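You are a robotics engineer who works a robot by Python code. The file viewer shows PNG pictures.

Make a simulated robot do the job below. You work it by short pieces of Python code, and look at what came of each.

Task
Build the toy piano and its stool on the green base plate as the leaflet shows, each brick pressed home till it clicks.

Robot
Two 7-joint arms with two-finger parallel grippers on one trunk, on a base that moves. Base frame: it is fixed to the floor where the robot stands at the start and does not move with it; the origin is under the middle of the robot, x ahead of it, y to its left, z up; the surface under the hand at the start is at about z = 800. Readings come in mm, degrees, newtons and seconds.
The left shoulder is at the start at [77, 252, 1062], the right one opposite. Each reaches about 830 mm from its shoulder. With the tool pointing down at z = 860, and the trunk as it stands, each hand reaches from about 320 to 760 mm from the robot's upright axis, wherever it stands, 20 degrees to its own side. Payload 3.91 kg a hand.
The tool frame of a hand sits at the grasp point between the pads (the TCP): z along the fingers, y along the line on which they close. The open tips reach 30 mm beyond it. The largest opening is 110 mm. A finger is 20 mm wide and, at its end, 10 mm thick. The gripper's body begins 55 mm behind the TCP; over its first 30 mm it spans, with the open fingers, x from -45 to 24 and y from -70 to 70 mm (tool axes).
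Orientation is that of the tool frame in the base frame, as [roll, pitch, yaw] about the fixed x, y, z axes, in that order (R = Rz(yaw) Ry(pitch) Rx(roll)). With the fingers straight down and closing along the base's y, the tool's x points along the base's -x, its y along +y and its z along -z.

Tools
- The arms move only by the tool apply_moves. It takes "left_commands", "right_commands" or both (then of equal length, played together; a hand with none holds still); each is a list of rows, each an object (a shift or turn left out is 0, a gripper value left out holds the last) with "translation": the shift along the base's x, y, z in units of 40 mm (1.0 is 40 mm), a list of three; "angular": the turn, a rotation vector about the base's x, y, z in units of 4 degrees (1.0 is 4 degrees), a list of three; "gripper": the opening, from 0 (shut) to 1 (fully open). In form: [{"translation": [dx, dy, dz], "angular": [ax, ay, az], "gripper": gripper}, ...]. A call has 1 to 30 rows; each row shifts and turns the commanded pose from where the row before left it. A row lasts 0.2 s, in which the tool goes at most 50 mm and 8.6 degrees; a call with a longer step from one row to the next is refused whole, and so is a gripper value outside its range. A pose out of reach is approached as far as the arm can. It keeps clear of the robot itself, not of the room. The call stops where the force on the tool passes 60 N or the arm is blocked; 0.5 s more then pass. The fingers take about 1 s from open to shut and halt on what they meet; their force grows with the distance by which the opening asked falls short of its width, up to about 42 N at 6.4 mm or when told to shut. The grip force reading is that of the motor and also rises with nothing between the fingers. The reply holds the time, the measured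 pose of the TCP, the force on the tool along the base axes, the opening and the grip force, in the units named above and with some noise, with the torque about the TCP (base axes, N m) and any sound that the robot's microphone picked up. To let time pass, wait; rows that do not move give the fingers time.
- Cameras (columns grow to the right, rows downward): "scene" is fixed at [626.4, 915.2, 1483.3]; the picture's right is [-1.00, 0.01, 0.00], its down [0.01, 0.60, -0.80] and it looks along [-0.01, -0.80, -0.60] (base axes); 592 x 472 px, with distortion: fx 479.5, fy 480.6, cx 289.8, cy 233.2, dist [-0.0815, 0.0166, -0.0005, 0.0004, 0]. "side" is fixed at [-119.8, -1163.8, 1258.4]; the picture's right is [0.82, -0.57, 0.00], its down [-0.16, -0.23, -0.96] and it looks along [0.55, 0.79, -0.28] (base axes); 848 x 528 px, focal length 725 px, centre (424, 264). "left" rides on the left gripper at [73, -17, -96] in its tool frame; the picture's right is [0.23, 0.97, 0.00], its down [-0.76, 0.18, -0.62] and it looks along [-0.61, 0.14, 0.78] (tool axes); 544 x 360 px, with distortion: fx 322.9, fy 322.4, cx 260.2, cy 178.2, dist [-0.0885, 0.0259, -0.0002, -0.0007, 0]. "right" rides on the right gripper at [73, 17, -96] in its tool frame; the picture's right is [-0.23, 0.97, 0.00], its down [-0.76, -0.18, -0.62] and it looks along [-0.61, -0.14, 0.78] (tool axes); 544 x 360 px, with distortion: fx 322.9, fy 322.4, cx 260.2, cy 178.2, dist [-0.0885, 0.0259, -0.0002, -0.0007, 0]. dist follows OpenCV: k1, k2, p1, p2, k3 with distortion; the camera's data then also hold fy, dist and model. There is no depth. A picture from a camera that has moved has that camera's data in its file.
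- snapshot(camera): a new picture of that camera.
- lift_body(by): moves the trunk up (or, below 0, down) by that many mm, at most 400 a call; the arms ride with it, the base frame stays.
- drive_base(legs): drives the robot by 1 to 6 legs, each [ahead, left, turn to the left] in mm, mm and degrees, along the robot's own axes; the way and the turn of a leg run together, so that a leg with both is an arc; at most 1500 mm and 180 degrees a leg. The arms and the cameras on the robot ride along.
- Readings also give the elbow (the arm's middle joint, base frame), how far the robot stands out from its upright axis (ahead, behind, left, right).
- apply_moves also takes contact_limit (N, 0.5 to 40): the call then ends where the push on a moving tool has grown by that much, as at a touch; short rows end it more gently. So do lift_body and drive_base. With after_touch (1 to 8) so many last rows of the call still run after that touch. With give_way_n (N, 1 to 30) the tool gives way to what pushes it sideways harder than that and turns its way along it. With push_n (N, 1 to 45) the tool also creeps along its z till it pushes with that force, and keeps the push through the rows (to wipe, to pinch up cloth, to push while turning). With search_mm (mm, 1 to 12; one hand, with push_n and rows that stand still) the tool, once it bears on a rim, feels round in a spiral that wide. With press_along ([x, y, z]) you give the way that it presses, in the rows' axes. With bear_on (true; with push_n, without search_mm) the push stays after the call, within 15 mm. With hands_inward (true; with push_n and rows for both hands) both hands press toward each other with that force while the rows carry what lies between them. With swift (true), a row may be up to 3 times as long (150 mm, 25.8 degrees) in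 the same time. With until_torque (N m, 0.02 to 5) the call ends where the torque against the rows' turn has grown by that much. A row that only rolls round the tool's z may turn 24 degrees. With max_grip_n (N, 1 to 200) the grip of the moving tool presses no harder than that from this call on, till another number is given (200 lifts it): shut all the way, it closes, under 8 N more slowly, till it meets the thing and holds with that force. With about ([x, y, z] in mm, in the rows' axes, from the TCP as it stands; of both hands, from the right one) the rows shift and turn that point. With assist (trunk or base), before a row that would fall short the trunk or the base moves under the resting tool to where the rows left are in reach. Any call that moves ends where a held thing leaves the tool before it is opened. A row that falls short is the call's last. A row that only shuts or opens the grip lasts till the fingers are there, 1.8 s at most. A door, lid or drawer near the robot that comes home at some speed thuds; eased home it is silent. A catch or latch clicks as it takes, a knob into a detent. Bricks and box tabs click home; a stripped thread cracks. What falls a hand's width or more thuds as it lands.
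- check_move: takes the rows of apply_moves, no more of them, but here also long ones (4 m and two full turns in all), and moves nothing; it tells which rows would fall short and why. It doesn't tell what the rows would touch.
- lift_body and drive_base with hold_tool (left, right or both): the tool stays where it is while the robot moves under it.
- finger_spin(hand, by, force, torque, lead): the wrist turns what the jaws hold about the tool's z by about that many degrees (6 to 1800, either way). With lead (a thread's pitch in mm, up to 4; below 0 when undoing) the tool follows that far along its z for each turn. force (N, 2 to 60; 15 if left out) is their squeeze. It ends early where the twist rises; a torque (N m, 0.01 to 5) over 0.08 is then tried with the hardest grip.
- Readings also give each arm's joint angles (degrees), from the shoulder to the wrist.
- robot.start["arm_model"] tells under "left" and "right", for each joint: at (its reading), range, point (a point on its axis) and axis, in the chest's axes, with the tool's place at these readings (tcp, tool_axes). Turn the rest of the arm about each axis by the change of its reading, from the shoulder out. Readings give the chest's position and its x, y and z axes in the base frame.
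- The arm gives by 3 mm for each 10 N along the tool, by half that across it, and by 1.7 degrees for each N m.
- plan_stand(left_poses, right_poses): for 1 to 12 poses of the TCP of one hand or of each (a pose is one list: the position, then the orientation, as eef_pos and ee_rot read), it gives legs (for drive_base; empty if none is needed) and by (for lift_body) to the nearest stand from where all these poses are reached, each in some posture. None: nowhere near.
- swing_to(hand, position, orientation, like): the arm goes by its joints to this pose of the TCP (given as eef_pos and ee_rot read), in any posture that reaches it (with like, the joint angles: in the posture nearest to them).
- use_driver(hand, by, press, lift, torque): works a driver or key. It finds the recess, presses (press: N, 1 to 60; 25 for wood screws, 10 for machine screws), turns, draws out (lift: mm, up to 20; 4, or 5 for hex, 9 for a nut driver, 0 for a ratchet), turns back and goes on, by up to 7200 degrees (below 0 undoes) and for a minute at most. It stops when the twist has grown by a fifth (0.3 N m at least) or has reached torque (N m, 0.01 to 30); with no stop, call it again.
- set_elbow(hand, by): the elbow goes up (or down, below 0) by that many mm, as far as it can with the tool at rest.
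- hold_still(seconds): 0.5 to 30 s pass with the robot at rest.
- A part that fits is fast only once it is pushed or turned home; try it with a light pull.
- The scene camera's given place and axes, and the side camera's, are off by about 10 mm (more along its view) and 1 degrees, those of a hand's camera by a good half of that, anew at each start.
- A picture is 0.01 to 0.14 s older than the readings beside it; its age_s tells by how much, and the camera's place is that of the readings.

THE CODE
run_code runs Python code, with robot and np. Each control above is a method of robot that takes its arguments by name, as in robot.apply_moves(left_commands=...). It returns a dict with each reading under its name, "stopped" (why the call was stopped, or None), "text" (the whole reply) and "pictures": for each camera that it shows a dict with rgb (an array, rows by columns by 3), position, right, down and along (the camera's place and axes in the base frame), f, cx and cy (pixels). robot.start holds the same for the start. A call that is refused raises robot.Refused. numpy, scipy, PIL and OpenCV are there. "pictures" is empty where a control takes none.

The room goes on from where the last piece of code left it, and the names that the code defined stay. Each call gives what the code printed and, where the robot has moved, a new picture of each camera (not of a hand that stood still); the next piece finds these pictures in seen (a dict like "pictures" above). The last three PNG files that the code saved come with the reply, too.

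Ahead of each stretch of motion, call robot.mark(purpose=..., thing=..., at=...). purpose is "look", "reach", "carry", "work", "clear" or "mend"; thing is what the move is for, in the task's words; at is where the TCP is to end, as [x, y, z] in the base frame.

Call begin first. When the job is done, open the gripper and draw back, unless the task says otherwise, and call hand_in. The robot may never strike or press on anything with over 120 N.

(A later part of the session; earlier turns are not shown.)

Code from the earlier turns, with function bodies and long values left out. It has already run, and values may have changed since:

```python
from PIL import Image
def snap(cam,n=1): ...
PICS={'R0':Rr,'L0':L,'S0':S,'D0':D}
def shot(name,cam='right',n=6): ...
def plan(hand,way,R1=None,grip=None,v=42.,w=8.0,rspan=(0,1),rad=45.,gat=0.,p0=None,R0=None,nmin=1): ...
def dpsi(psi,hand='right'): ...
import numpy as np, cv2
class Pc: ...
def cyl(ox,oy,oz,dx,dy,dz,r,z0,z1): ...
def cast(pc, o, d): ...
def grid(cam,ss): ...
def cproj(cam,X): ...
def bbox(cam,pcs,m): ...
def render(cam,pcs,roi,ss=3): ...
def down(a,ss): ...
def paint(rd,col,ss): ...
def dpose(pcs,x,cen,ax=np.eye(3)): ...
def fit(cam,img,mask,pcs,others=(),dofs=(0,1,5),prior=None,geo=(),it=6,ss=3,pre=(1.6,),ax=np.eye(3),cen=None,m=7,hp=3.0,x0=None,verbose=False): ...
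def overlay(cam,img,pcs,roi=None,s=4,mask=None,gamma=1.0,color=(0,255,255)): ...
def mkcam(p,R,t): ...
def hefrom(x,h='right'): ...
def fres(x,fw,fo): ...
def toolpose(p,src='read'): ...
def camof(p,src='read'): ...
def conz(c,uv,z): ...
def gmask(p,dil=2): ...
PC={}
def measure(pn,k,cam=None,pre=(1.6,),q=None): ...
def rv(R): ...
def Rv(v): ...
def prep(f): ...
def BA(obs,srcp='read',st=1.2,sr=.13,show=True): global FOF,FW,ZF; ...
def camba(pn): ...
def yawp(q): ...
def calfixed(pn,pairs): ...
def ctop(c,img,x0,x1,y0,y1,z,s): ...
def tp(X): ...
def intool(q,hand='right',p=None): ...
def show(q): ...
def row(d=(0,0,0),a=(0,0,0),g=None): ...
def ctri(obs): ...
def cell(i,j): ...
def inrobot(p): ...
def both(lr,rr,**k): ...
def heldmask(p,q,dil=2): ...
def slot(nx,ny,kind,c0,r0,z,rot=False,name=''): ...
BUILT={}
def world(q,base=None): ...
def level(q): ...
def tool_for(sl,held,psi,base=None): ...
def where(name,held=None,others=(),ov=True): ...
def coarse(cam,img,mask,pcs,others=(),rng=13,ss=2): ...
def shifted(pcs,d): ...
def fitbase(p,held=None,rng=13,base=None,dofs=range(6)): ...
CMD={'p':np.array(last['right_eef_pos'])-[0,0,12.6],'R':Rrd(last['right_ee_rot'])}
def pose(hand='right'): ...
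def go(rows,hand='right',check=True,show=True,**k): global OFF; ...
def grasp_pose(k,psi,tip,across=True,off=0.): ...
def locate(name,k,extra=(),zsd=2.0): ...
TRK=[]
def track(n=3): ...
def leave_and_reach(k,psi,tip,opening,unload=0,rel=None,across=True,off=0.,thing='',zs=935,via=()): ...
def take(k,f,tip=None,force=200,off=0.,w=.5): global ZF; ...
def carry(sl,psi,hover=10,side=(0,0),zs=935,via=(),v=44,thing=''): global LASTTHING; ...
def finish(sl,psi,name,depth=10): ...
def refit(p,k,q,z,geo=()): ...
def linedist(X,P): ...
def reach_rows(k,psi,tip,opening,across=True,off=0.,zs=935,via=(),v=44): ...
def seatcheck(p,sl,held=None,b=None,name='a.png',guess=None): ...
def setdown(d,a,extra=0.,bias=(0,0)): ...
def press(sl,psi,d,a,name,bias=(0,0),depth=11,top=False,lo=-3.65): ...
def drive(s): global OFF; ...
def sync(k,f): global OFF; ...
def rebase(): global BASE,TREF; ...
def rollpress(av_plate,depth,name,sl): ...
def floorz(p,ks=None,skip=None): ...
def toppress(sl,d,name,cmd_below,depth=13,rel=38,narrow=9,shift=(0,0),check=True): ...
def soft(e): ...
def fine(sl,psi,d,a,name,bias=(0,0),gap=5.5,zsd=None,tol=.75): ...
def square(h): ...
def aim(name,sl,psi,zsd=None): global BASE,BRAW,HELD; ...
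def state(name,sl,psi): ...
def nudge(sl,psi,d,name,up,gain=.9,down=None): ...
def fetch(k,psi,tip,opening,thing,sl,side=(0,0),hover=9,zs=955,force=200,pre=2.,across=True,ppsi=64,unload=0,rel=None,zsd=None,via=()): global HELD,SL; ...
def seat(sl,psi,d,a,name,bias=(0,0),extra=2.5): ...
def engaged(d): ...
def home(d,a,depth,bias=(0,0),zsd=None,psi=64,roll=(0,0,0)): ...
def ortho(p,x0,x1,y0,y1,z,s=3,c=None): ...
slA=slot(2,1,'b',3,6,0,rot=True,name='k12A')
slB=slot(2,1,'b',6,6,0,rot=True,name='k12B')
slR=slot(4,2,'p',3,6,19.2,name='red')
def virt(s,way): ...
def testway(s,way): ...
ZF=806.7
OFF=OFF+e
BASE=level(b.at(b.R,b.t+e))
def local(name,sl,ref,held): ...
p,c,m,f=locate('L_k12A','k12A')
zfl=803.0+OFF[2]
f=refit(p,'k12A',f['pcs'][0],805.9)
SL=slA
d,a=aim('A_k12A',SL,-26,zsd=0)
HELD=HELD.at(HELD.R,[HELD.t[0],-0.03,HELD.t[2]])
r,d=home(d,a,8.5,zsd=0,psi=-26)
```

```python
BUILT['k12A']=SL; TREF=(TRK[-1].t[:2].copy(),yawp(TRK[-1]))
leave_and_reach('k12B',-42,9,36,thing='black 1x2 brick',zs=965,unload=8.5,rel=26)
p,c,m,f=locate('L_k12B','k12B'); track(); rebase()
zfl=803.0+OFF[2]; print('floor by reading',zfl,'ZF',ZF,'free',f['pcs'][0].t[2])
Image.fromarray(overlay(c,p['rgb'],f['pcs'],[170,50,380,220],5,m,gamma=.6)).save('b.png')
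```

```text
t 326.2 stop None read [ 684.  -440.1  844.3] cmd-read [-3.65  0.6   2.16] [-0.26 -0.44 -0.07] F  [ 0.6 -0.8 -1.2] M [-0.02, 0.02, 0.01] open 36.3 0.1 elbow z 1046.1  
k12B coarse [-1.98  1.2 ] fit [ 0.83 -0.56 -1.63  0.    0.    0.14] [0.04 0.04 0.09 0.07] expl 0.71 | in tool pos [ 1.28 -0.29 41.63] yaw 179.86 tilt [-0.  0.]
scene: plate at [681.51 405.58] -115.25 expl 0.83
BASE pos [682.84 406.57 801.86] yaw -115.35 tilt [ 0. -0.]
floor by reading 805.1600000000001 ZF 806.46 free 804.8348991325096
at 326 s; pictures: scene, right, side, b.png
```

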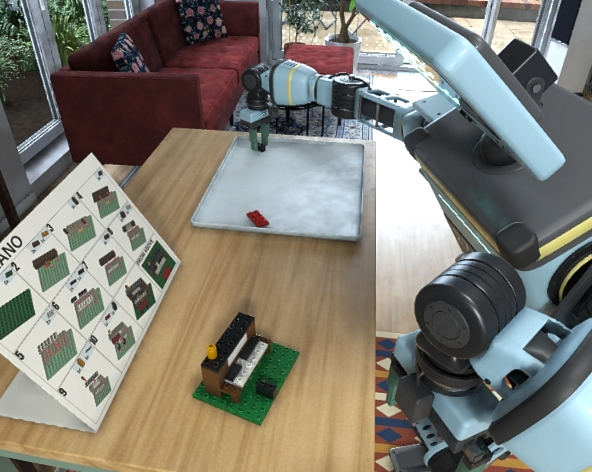

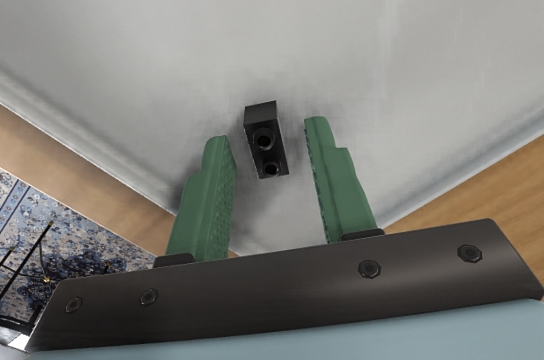

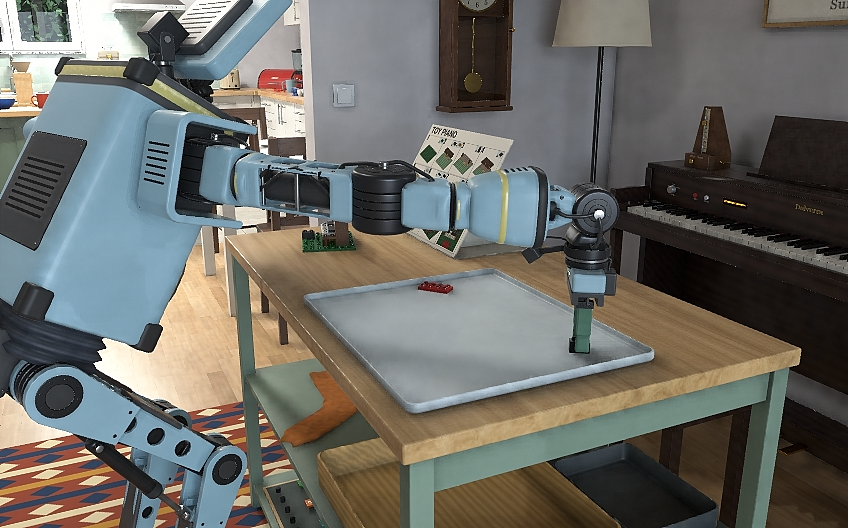

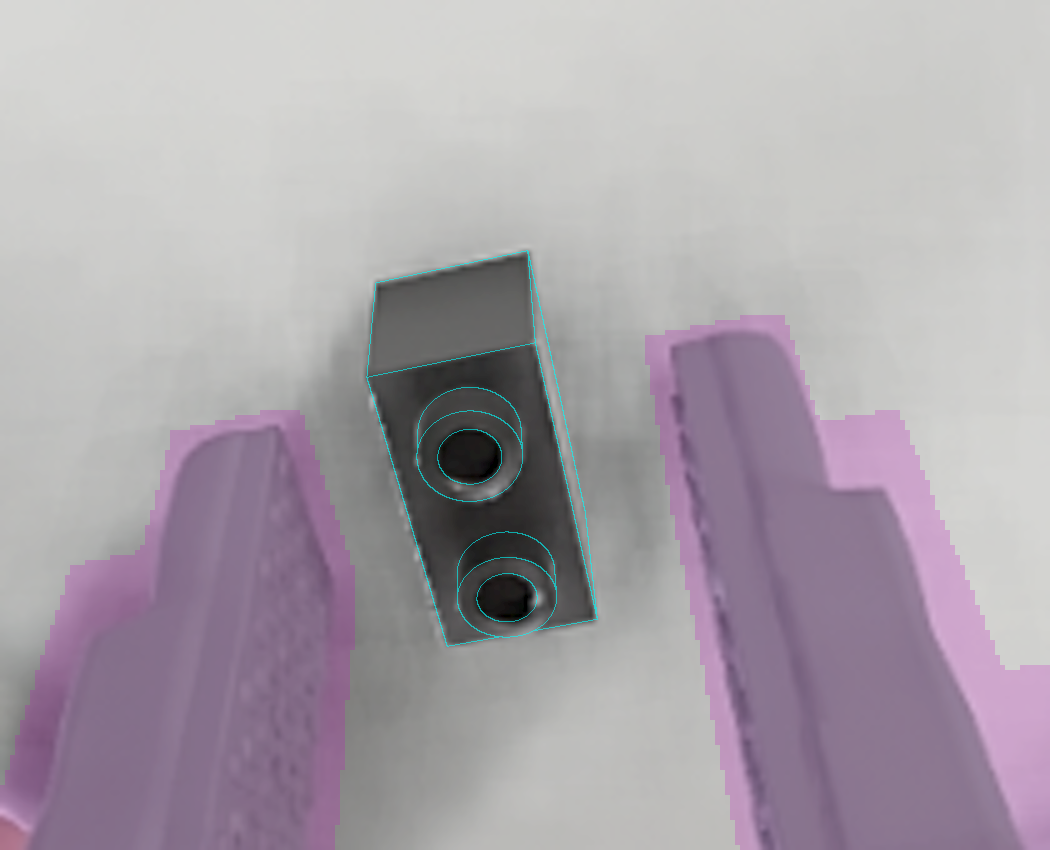

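```python
f=refit(p,'k12B',f['pcs'][0],805.1)
HELD=square(take('k12B',f,tip=None,force=35,w=.3)); HELD=HELD.at(HELD.R,[HELD.t[0],-0.03,HELD.t[2]]); SL=slB; print(show(HELD))
carry(SL,-26,hover=8,zs=965,thing='black 1x2 brick')
d,a=aim('A_k12B',SL,-26,zsd=0)
```

```text
refit k12B pos [ 1.43 -0.26 41.36] yaw 179.86 tilt [-0.  0.] 0.71
t 327.4 stop None read [ 681.9 -438.7  844.3] cmd-read [-2.79 -0.04  2.16] [ 0.16 -0.27  0.07] F  [-0.6 -0.3  0.9] M [-0.02, 0.04, -0.02] open 14.5 30.3 elbow z 1047.1  
held pos [ 0.23 -0.24 41.36] yaw -178.55 tilt [-0.  0.] 0.65 z free [-0.06  0.05  0.1 ] 0.09
pos [ 0.23 -0.03 41.36] yaw -180.00 tilt [0. 0.]
t 332.9 stop None read [632.1 405.  855. ] cmd-read [-2.69  0.36  2.62] [ 0.09 -0.27  0.05] F  [0.1 0.3 0.6] M [-0.02, -0.03, -0.02] open 14.5 30.5 elbow z 1042.0  
base coarse [-0.46  1.5 ] fit [-0.04 -0.21  0.01  0.01 -0.34  0.01] expl 0.72 pos [682.4  407.87 801.87] yaw -115.34 tilt [-0.34 -0.01]
held now [-0.13  0.    0.    0.    0.    0.  ] [0.04] 0.25
to seat [-0.48  1.29 -8.31] plate axes [-0.94 -1.03 -8.31] [ 0.01 -0.34  0.01]
at 333 s; pictures: scene, right, side, a.png
```

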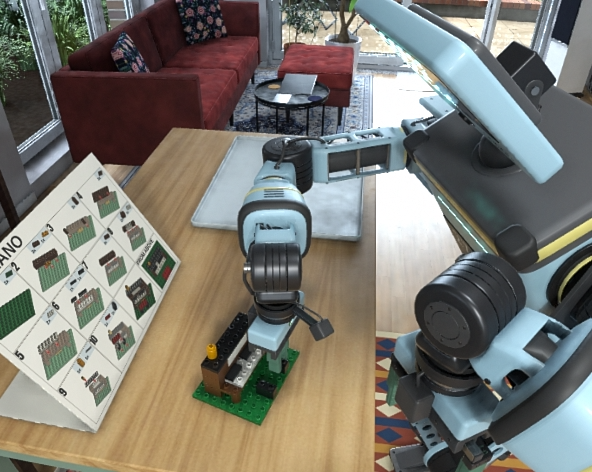

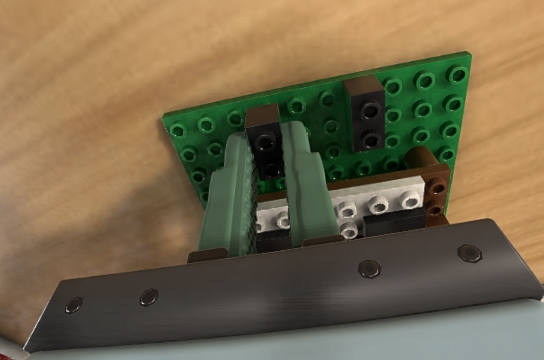

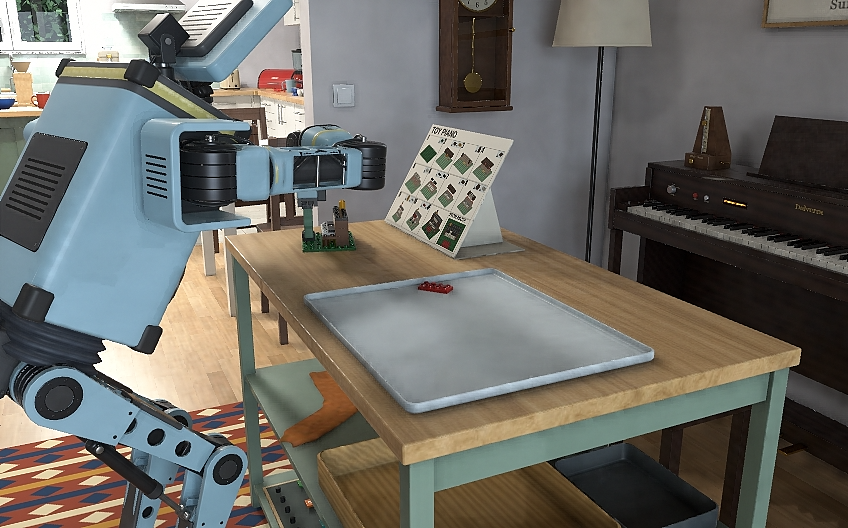

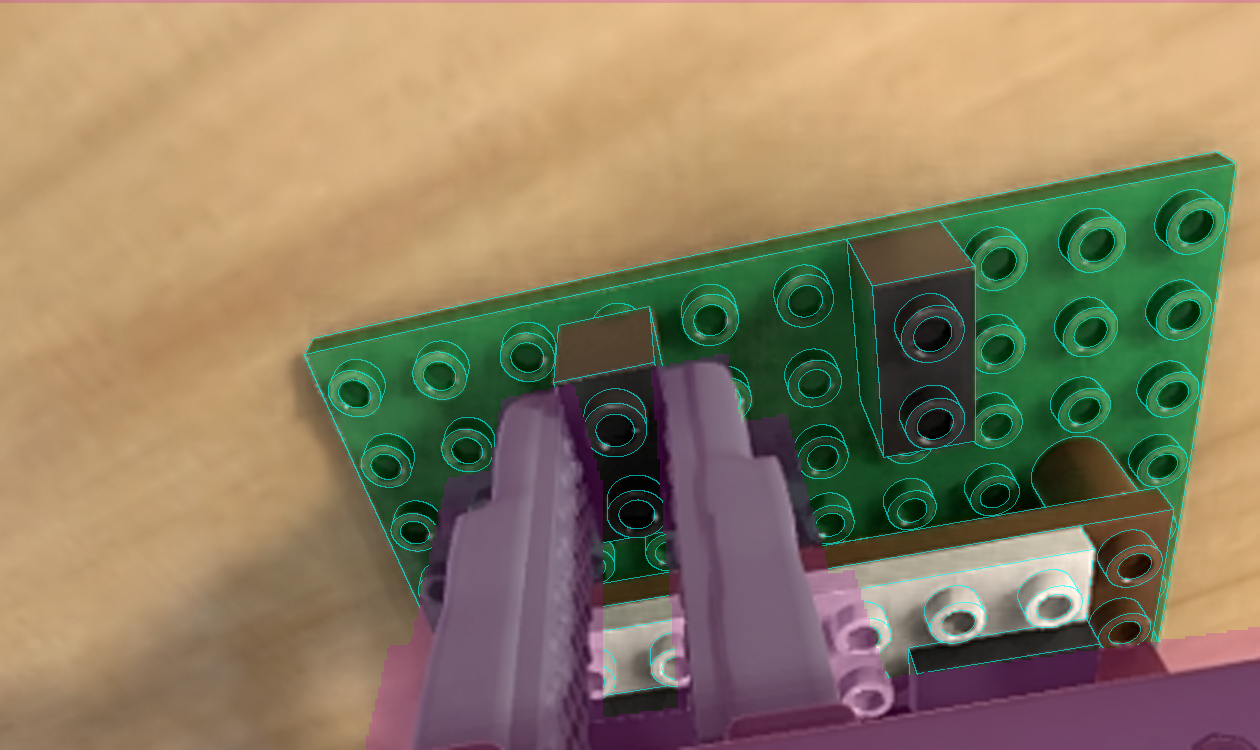

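```python
r,d=home(d,a,8.5,bias=(.1,.15),zsd=0,psi=-26)
```

```text
t 333.5 stop None read [631.4 405.4 851.7] cmd-read [-2.26  0.76  3.51] [ 0.1  -0.27  0.06] F  [-0.8 -0.1  0.2] M [-0.01, 0.01, 0.0] open 14.5 30.2 elbow z 1037.6  
base coarse [0.11 1.18] fit [-0.39 -0.24  0.2   0.11 -0.34  0.05] expl 0.73 pos [682.12 408.83 802.07] yaw -115.28 tilt [-0.34 -0.11]
held now [-0.13  0.    0.    0.    0.    0.  ] [0.04] 0.28
to seat [-0.49  1.39 -5.7 ] plate axes [-1.02 -1.06 -5.7 ] [ 0.11 -0.34  0.06]
t 334.3 stop None read [632.3 407.2 853.3] cmd-read [-3.45 -0.14  1.91] [ 0.1  -0.27  0.11] F  [-0.5  0.6  0.1] M [0.0, 0.02, 0.01] open 14.5 29.9 elbow z 1041.5  
base coarse [-0.34 -0.44] fit [ 0.12 -0.14 -0.51  0.08 -0.33  0.02] expl 0.73 pos [681.89 408.25 801.56] yaw -115.27 tilt [-0.33 -0.08]
held now [-0.15  0.    0.    0.    0.    0.  ] [0.04] 0.32
to seat [-0.49 -0.07 -6.2 ] plate axes [ 0.3  -0.44 -6.2 ] [ 0.08 -0.33  0.03]
t 335.8 stop None read [630.4 406.1 848.4] cmd-read [-1.79  0.82  0.61] [ 0.14 -0.18  0.12] F  [-0.9 -0.9  4.9] M [-0.02, 0.01, 0.02] open 14.5 30.3 elbow z 1035.7  
base coarse [-0.56  0.3 ] fit [ 0.75 -0.14 -1.07  0.05 -0.27 -0.09] expl 0.71 pos [682.07 408.4  800.49] yaw -115.35 tilt [-0.27 -0.05]
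to seat [-0.07  0.3  -2.31] plate axes [-0.23 -0.2  -2.31] [ 0.05 -0.27 -0.07] | slip [-0.49 -0.04  0.59 -0.68  0.32 -0.12] 0.3
t 337.0 stop None read [631.4 407.2 845.8] cmd-read [-2.79 -0.28 -5.29] [ 0.05 -0.13  0.32] F [-0.43, -2.55, 16.51] [ 0.1 -2.8 17.2] M [-0.11, 0.06, 0.02] open 14.5 30.1 elbow z 1032.4 HEARD click
base coarse [-0.55  0.29] fit [ 0.69 -0.47 -1.29  0.01 -0.05 -0.36] expl 0.71 pos [681.98 408.07 800.27] yaw -115.63 tilt [-0.05 -0.01]
piece-slot (plate axes) [ 0.21  0.45 -0.54 -0.91  0.63  0.08] sd [0.06 0.07 0.13 0.2  0.32 0.32] expl 0.38 corner heights [-0.37 -0.21 -0.87 -0.7 ]
 height only [ 0.3  -0.76  0.28] 0.37
scene: plate at [681.63 405.66] -115.49 expl 0.78
at 337 s; pictures: scene, right, side, a.png
```

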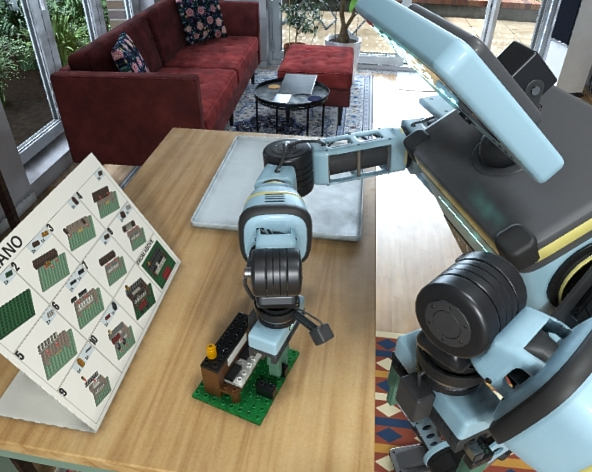

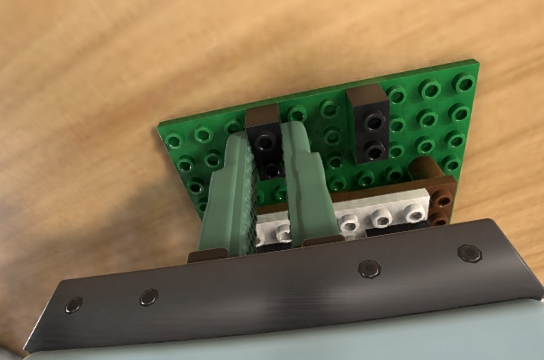

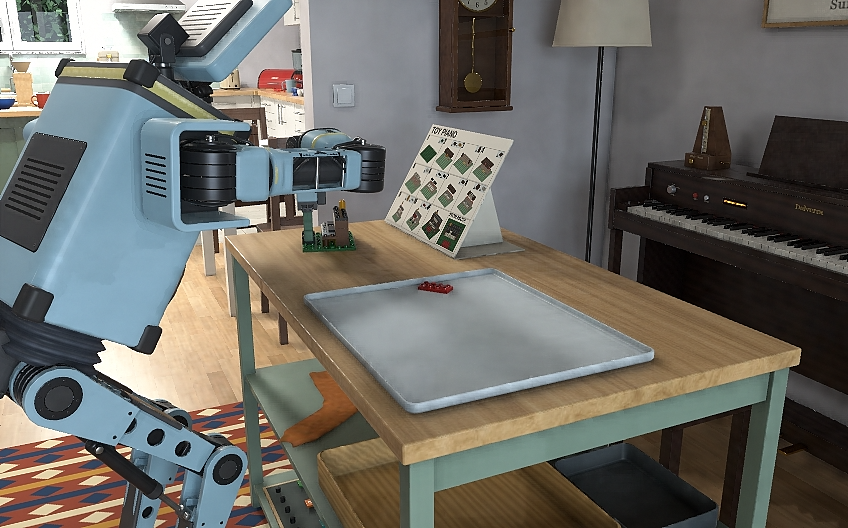

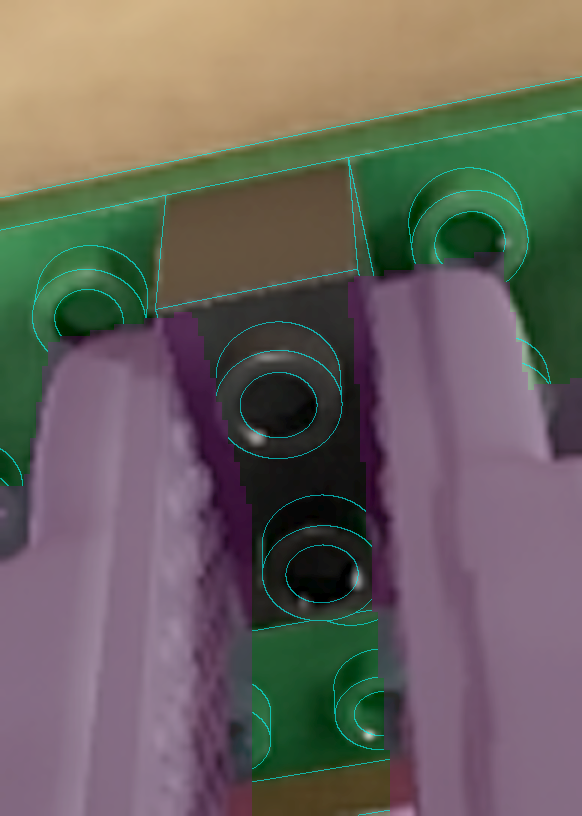

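```python
BUILT['k12B']=SL; TREF=(TRK[-1].t[:2].copy(),yawp(TRK[-1]))
print(ZF,PC['red'].t)
leave_and_reach('red',-61,4,48,thing='red 2x4 plate',zs=955,unload=8.3,rel=26)
p,c,m,f=locate('L_red','red'); track(); rebase()
zfl=803.0+OFF[2]; print('floor by reading',zfl,'ZF',ZF,'free',f['pcs'][0].t[2])
Image.fromarray(overlay(c,p['rgb'],f['pcs'],[100,20,440,240],3,m)).save('b.png')
```

```text
806.052 [676.83 -57.52 806.05]
t 341.5 stop None read [679.1 -58.2 839.5] cmd-read [-2.27  0.68  1.55] [-0.22 -0.23  0.12] F  [-0.7 -0.2  0.1] M [-0.03, -0.03, 0.02] open 47.4 0.1 elbow z 1042.2  
red coarse [0.3  0.65] fit [ 0.04 -0.31 -0.23  0.    0.    0.35] [0.02 0.03 0.05 0.04] expl 0.63 | in tool pos [ 0.13  0.47 35.23] yaw -0.35 tilt [-0.  0.]
scene: plate at [681.92 405.8 ] -115.32 expl 0.83
BASE pos [682.12 408.37 801.56] yaw -115.10 tilt [ 0. -0.]
floor by reading 804.552 ZF 806.052 free 805.8259992115741
at 341 s; pictures: scene, right, side, b.png
```

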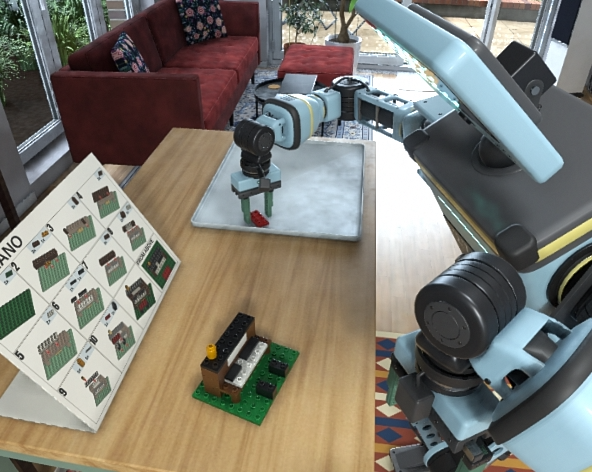

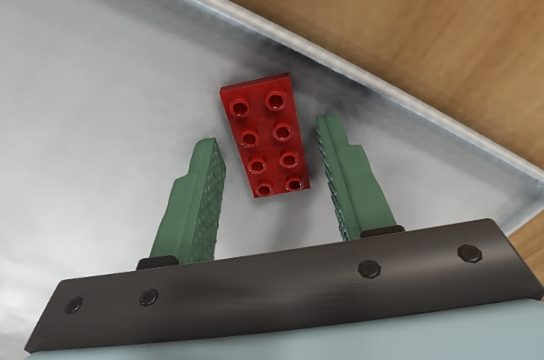

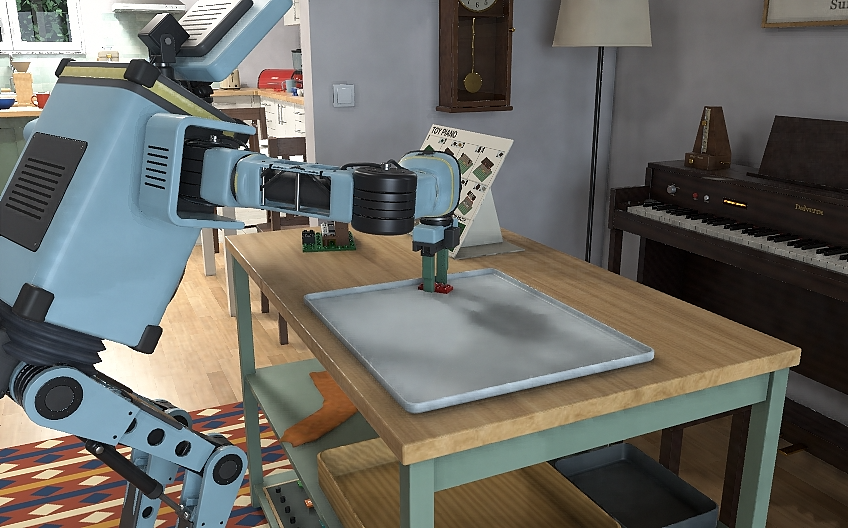

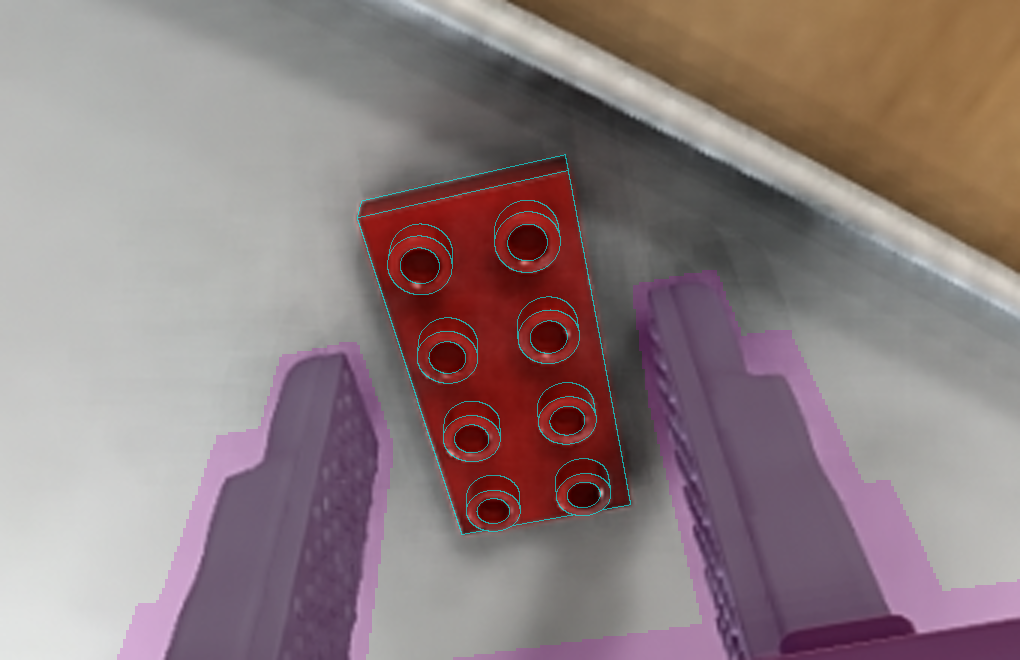

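```python
HELD=take('red',f,tip=0.8,w=.2); SL=slR
carry(SL,64,hover=10,side=(0,-1.5),zs=965,thing='red 2x4 plate')
d,a=aim('A_red',SL,64)
```

```text
t 342.3 stop None read [679.5 -57.9 835.5] cmd-read [-2.32  0.72  2.13] [-0.08 -0.27  0.07] F  [ 0.  -0.7  0.3] M [0.01, -0.03, 0.02] open 30.6 42.0 elbow z 1046.0  
held pos [ 0.37  0.07 31.8 ] yaw 0.21 tilt [-0.  0.] 0.58 z free [-0.32 -0.05  0.52] 0.06
t 347.5 stop None read [638.5 429.9 866.8] cmd-read [-0.99 -0.23  2.16] [0.35 0.28 0.01] F  [-0.4  0.4 -0.9] M [0.0, 0.05, 0.04] open 30.6 41.6 elbow z 1044.8  
base coarse [-1.06 -1.55] fit [ 0.73  0.24 -1.01  0.16  0.68 -0.54] expl 0.7 pos [681.67 407.08 800.55] yaw -115.64 tilt [ 0.68 -0.16]
held now [-0.2   0.01  0.25  0.    0.   -0.27] [0.03 0.02 0.05 0.04] 0.62
to seat [  1.35  -1.75 -10.23] plate axes [  0.97   2.09 -10.21] [ 0.16  0.68 -0.77]
at 348 s; pictures: scene, right, side, a.png
```

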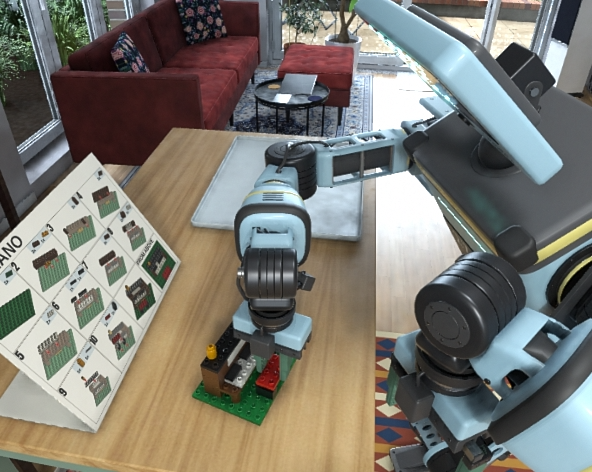

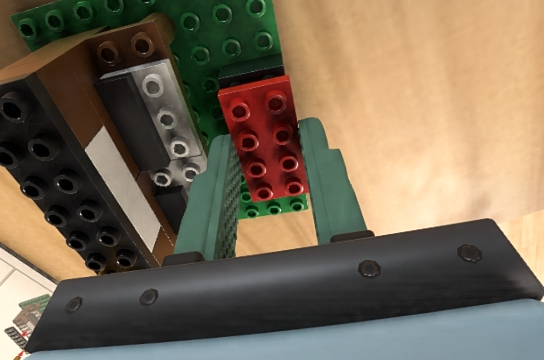

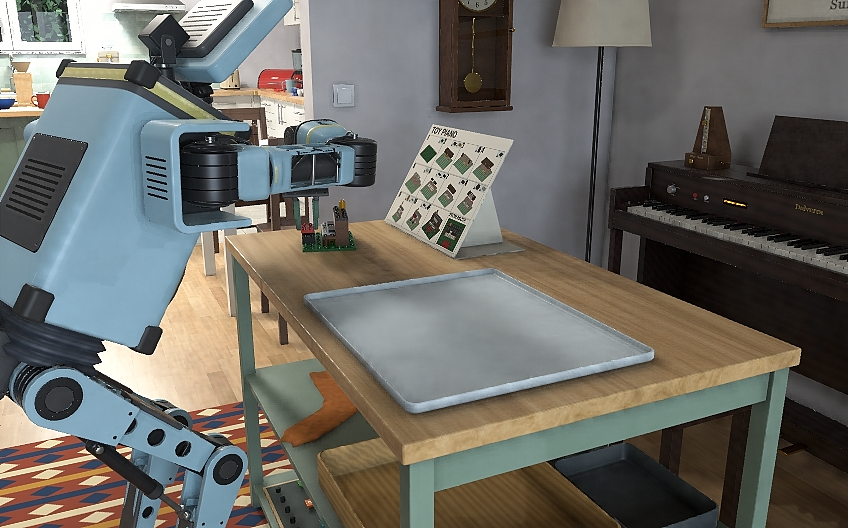

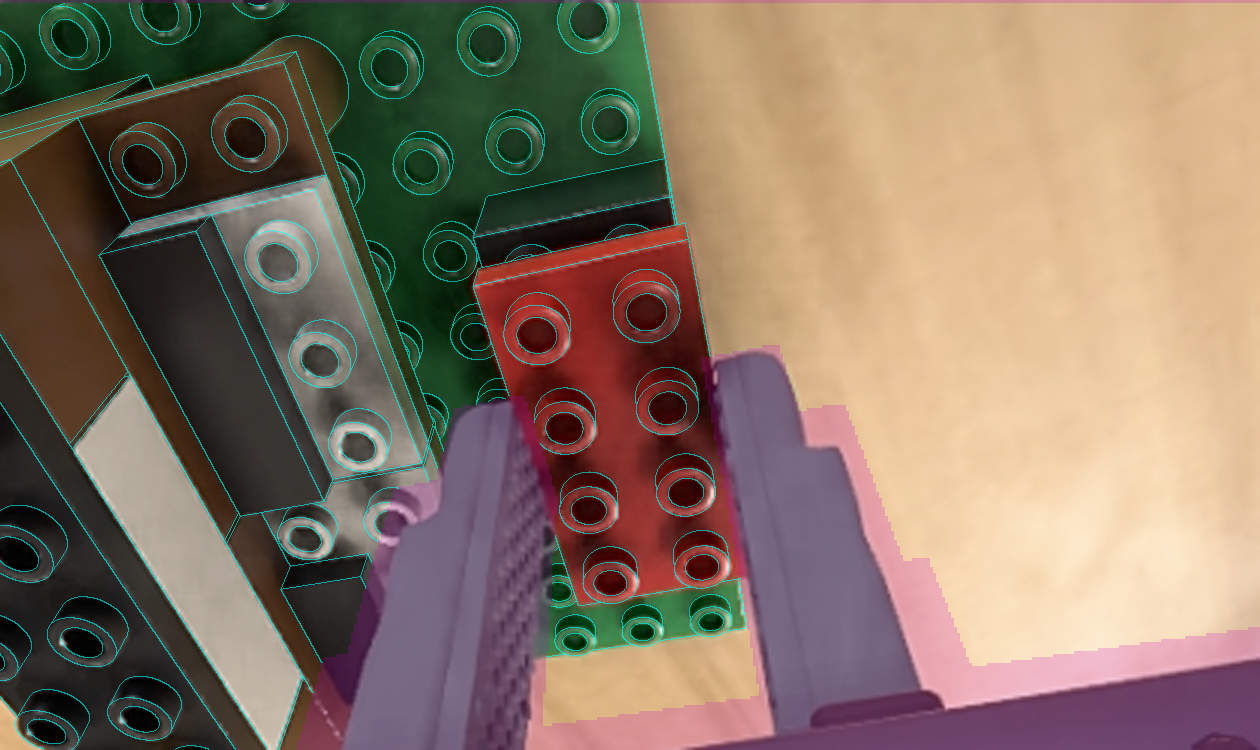

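```python
r,d=home(d,a,11.5)
```

```text
t 348.4 stop None read [641.1 428.9 862.8] cmd-read [-2.46 -0.7   1.83] [ 0.22  0.23 -0.11] F  [ 1.   0.1 -0.7] M [0.0, -0.01, -0.01] open 30.6 42.1 elbow z 1040.0  
base coarse [0.51 0.39] fit [-0.24 -0.17 -0.39  0.16  0.67 -0.11] expl 0.68 pos [681.94 407.3  800.16] yaw -115.75 tilt [ 0.67 -0.16]
held now [-0.07 -0.    0.12  0.    0.   -0.04] [0.03 0.02 0.05 0.04] 0.62
to seat [ 0.5  -0.03 -6.2 ] plate axes [-0.21  0.53 -6.19] [ 0.16  0.67 -0.29]
t 349.8 stop None read [642.9 428.1 859.4] cmd-read [-3.96  0.08 -0.97] [0.31 0.41 0.12] F  [ 1.1 -1.8  9. ] M [-0.04, 0.0, 0.01] open 30.6 42.0 elbow z 1041.7  
base coarse [-0.44  0.36] fit [ 0.33  0.06 -0.45  0.12  0.68  0.17] expl 0.68 pos [681.84 407.71 799.71] yaw -115.57 tilt [ 0.68 -0.12]
to seat [ 0.04  0.29 -3.25] plate axes [-0.29 -0.05 -3.25] [0.12 0.68 0.06] | slip [-0.11 -0.03  0.16  0.46 -0.14  0.07] 0.6
t 351.1 stop None read [641.7 428.1 857.1] cmd-read [ -2.76   0.08 -10.17] [0.17 0.36 0.12] F [-0.05, -2.51, 22.74] [ 0.5 -1.9 22.3] M [-0.11, 0.11, -0.01] open 30.6 42.1 elbow z 1037.8 HEARD click
base coarse [1.44 0.4 ] fit [-1.3  -0.28  0.78 -0.18  0.38  0.06] expl 0.67 pos [682.14 407.35 800.94] yaw -115.68 tilt [0.38 0.18]
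piece-slot (plate axes) [ 0.52 -0.02  0.48  0.97  0.09 -0.11] sd [0.04 0.02 0.07 0.12 0.07 0.05] expl 0.6 corner heights [0.26 0.79 0.16 0.69]
 height only [-0.23  0.72  0.54] 0.59
scene: plate at [681.92 405.84] -115.66 expl 0.78
at 351 s; pictures: scene, right, side, a.png
```

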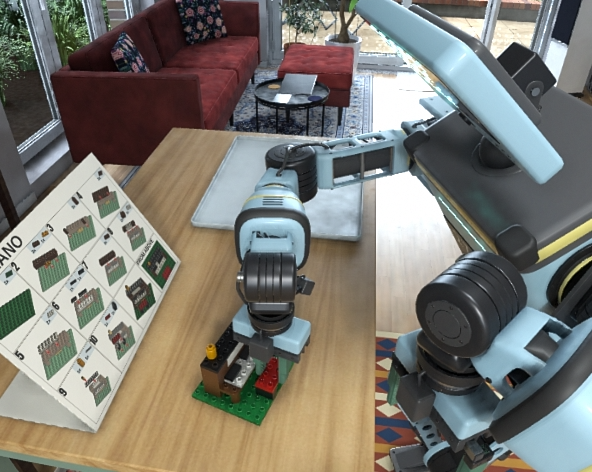

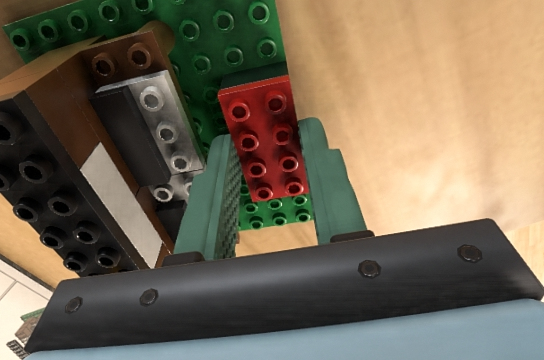

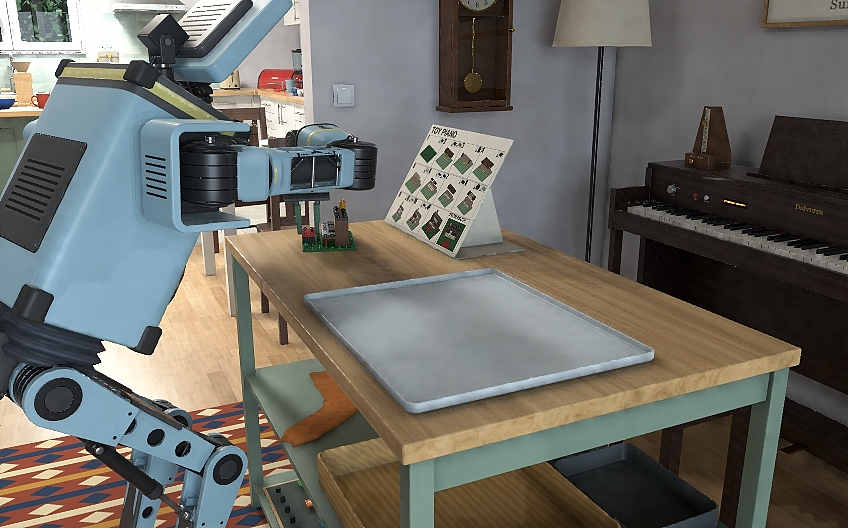

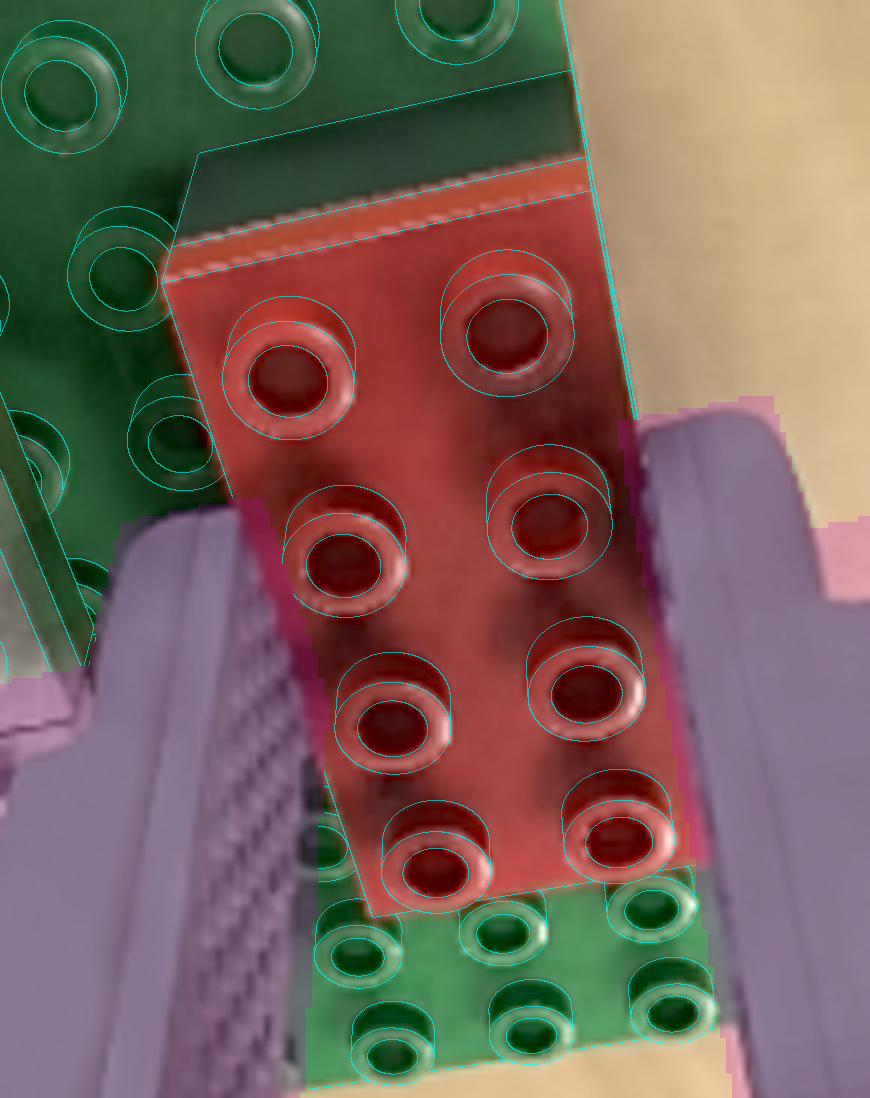

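```python
BUILT['red']=SL; TREF=(TRK[-1].t[:2].copy(),yawp(TRK[-1]))
end=np.array([645,280,1010.])
robot.mark(purpose='clear',thing='red 2x4 plate',at=[float(x) for x in end])
T,R=pose(); T1=T+[0,0,11.3]
rows=[row([0,0,11.3]),row(g=37)]+plan('right',[np.r_[T[:2],975],end],0.,grip=110,gat=.36,v=36,rad=38,p0=T1,R0=R)
go(rows); track(); rebase()
p=shot('END'); c=camof(p); m=gmask(p); pcs=[BASE]+[world(q) for q in BUILT.values()]
dd=coarse(c,p['rgb'],m,pcs,rng=8); f=fit(c,p['rgb'],m,shifted(pcs,dd),dofs=range(6),ss=2,pre=(1.6,),cen=BASE.t+[0,0,10],prior=[5,5,3,.3,.3,3])
print(show(f['pcs'][0]),f['expl'])
bb=bbox(c,f['pcs'],15)
Image.fromarray(overlay(c,p['rgb'],f['pcs'],bb,5,m,gamma=.7)).save('a.png')
im=np.clip(p['rgb'],0,255).astype(np.uint8)[bb[1]:bb[3],bb[0]:bb[2]]
Image.fromarray(im).resize((im.shape[1]*5,im.shape[0]*5),Image.LANCZOS).save('b.png')
ps=snap('scene',6); pd_=snap('side',6)
A=Image.fromarray(np.clip(ps['rgb'],0,255).astype(np.uint8)[300:435,180:315]).resize((810,810),Image.LANCZOS)
B=Image.fromarray(np.clip(pd_['rgb'],0,255).astype(np.uint8)[185:266,290:371]).resize((810,810),Image.LANCZOS)
Image.fromarray(np.hstack([np.array(A),np.array(B)])).save('c.png')
```

```text
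t 354.2 stop None read [ 646.6  277.9 1007.4] cmd-read [-1.6  2.1  2.6] [0.22 0.23 0.12] F  [ 0.  -0.1 -0.8] M [-0.03, -0.03, -0.01] open 109.7 0.1 elbow z 1135.9  
scene: plate at [682.83 405.7 ] -115.56 expl 0.82
BASE pos [682.98 407.13 800.16] yaw -115.65 tilt [ 0. -0.]
pos [682.19 408.08 801.96] yaw -115.62 tilt [0.16 0.14] 0.6736268703230206
at 354 s; pictures: scene, right, side, a.png, b.png, c.png
```

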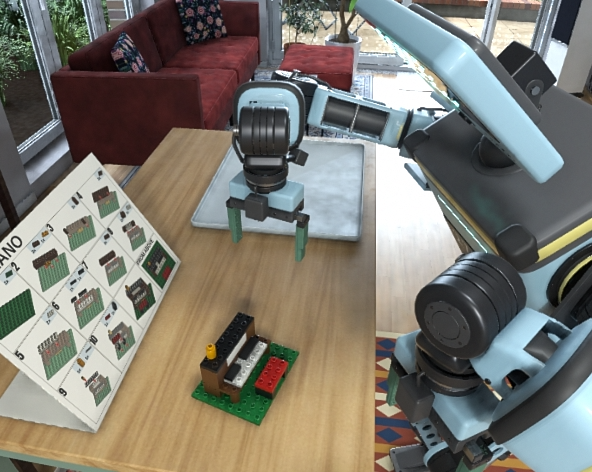

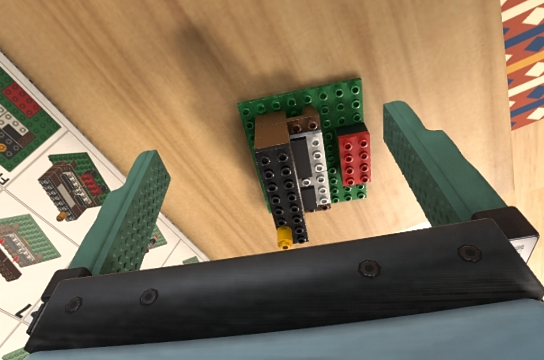

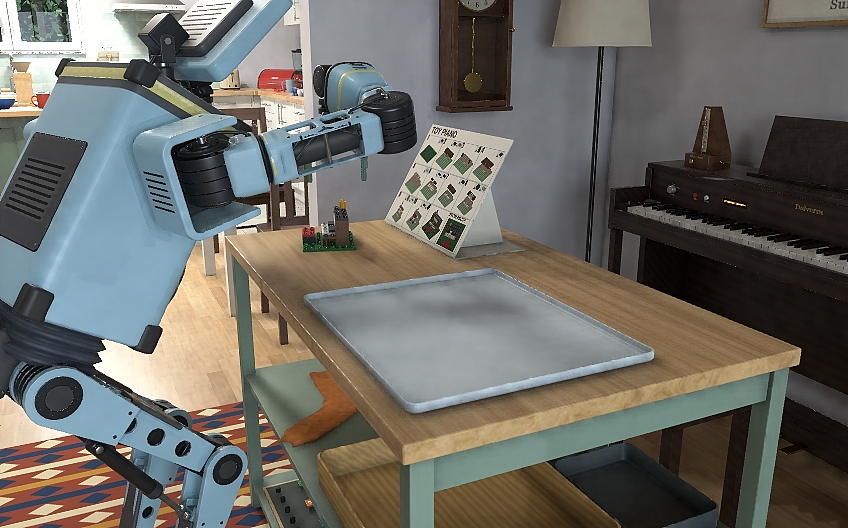

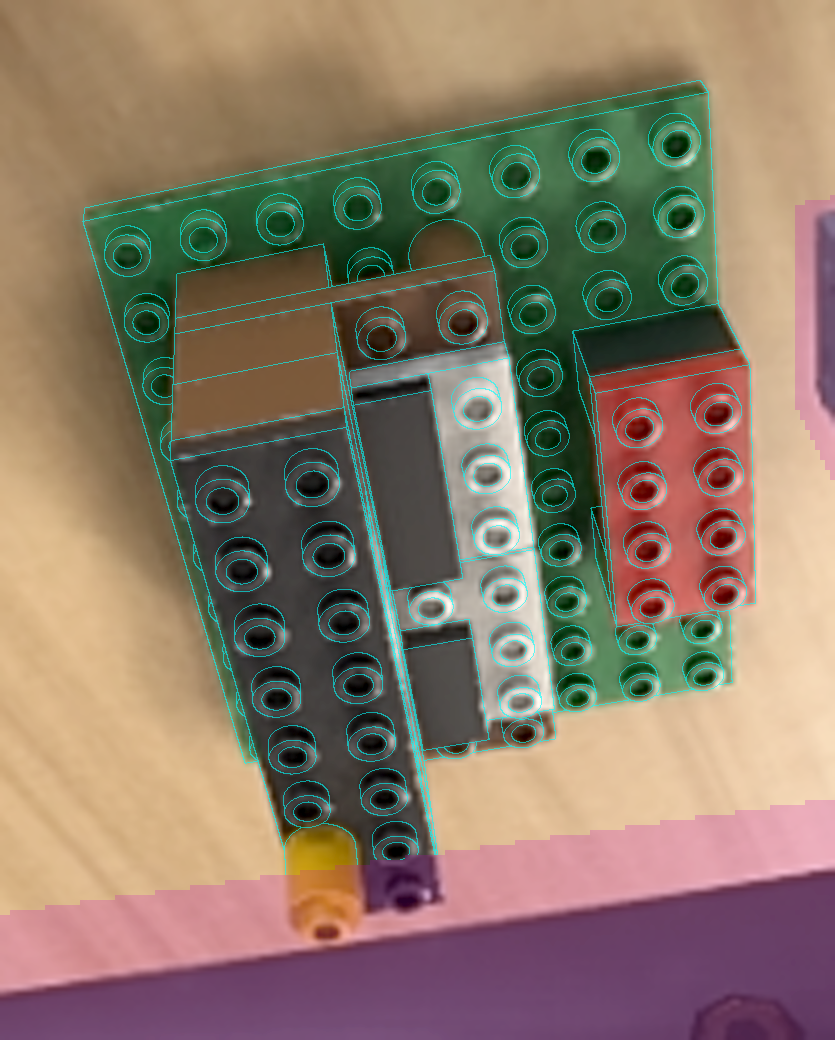

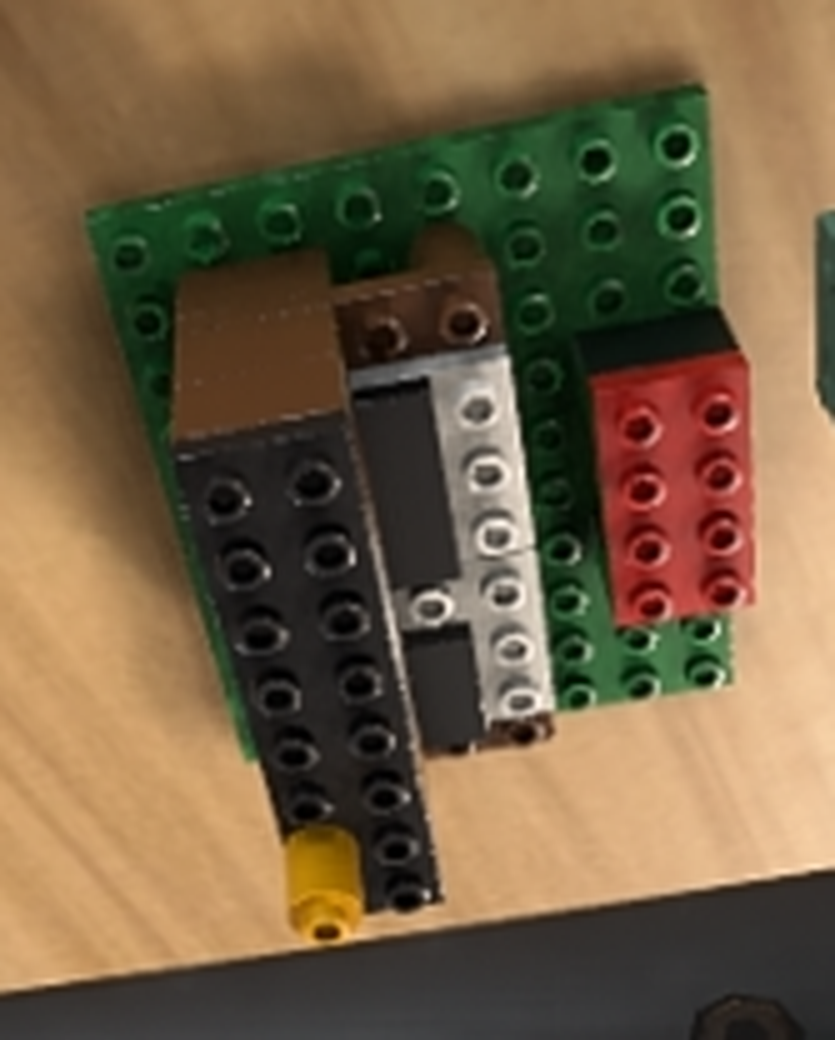

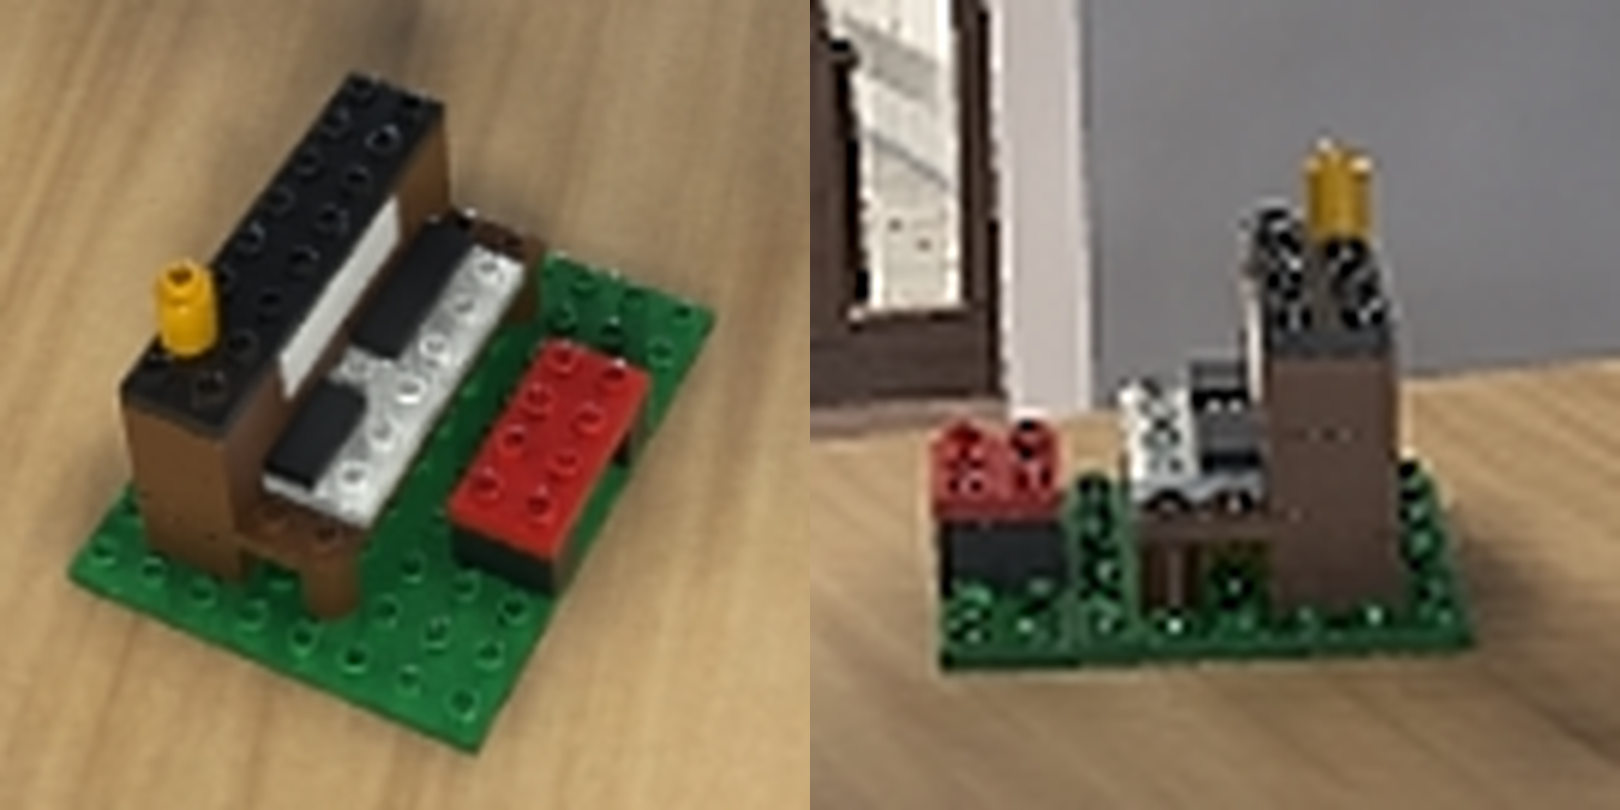

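```python
im=np.clip(PICS['END']['rgb'],0,255).astype(np.uint8)[40:260,0:150]
Image.fromarray(im).resize((900,1320),Image.LANCZOS).rotate(-132,expand=True,resample=Image.BICUBIC).save('c.png')
print(len(BUILT),list(BUILT),'left in tray',list(PC))
```

```text
21 ['gold', 'brA', 'brB', 'rndA', 'rndB', 'p44A', 'p44B', 'w23B', 'w23A', 't3', 't2', 'brC', 'brD', 'b22A', 'w24', 'b22B', 'p28', 'candle', 'k12A', 'k12B', 'red'] left in tray []
at 354 s; pictures: c.png
```

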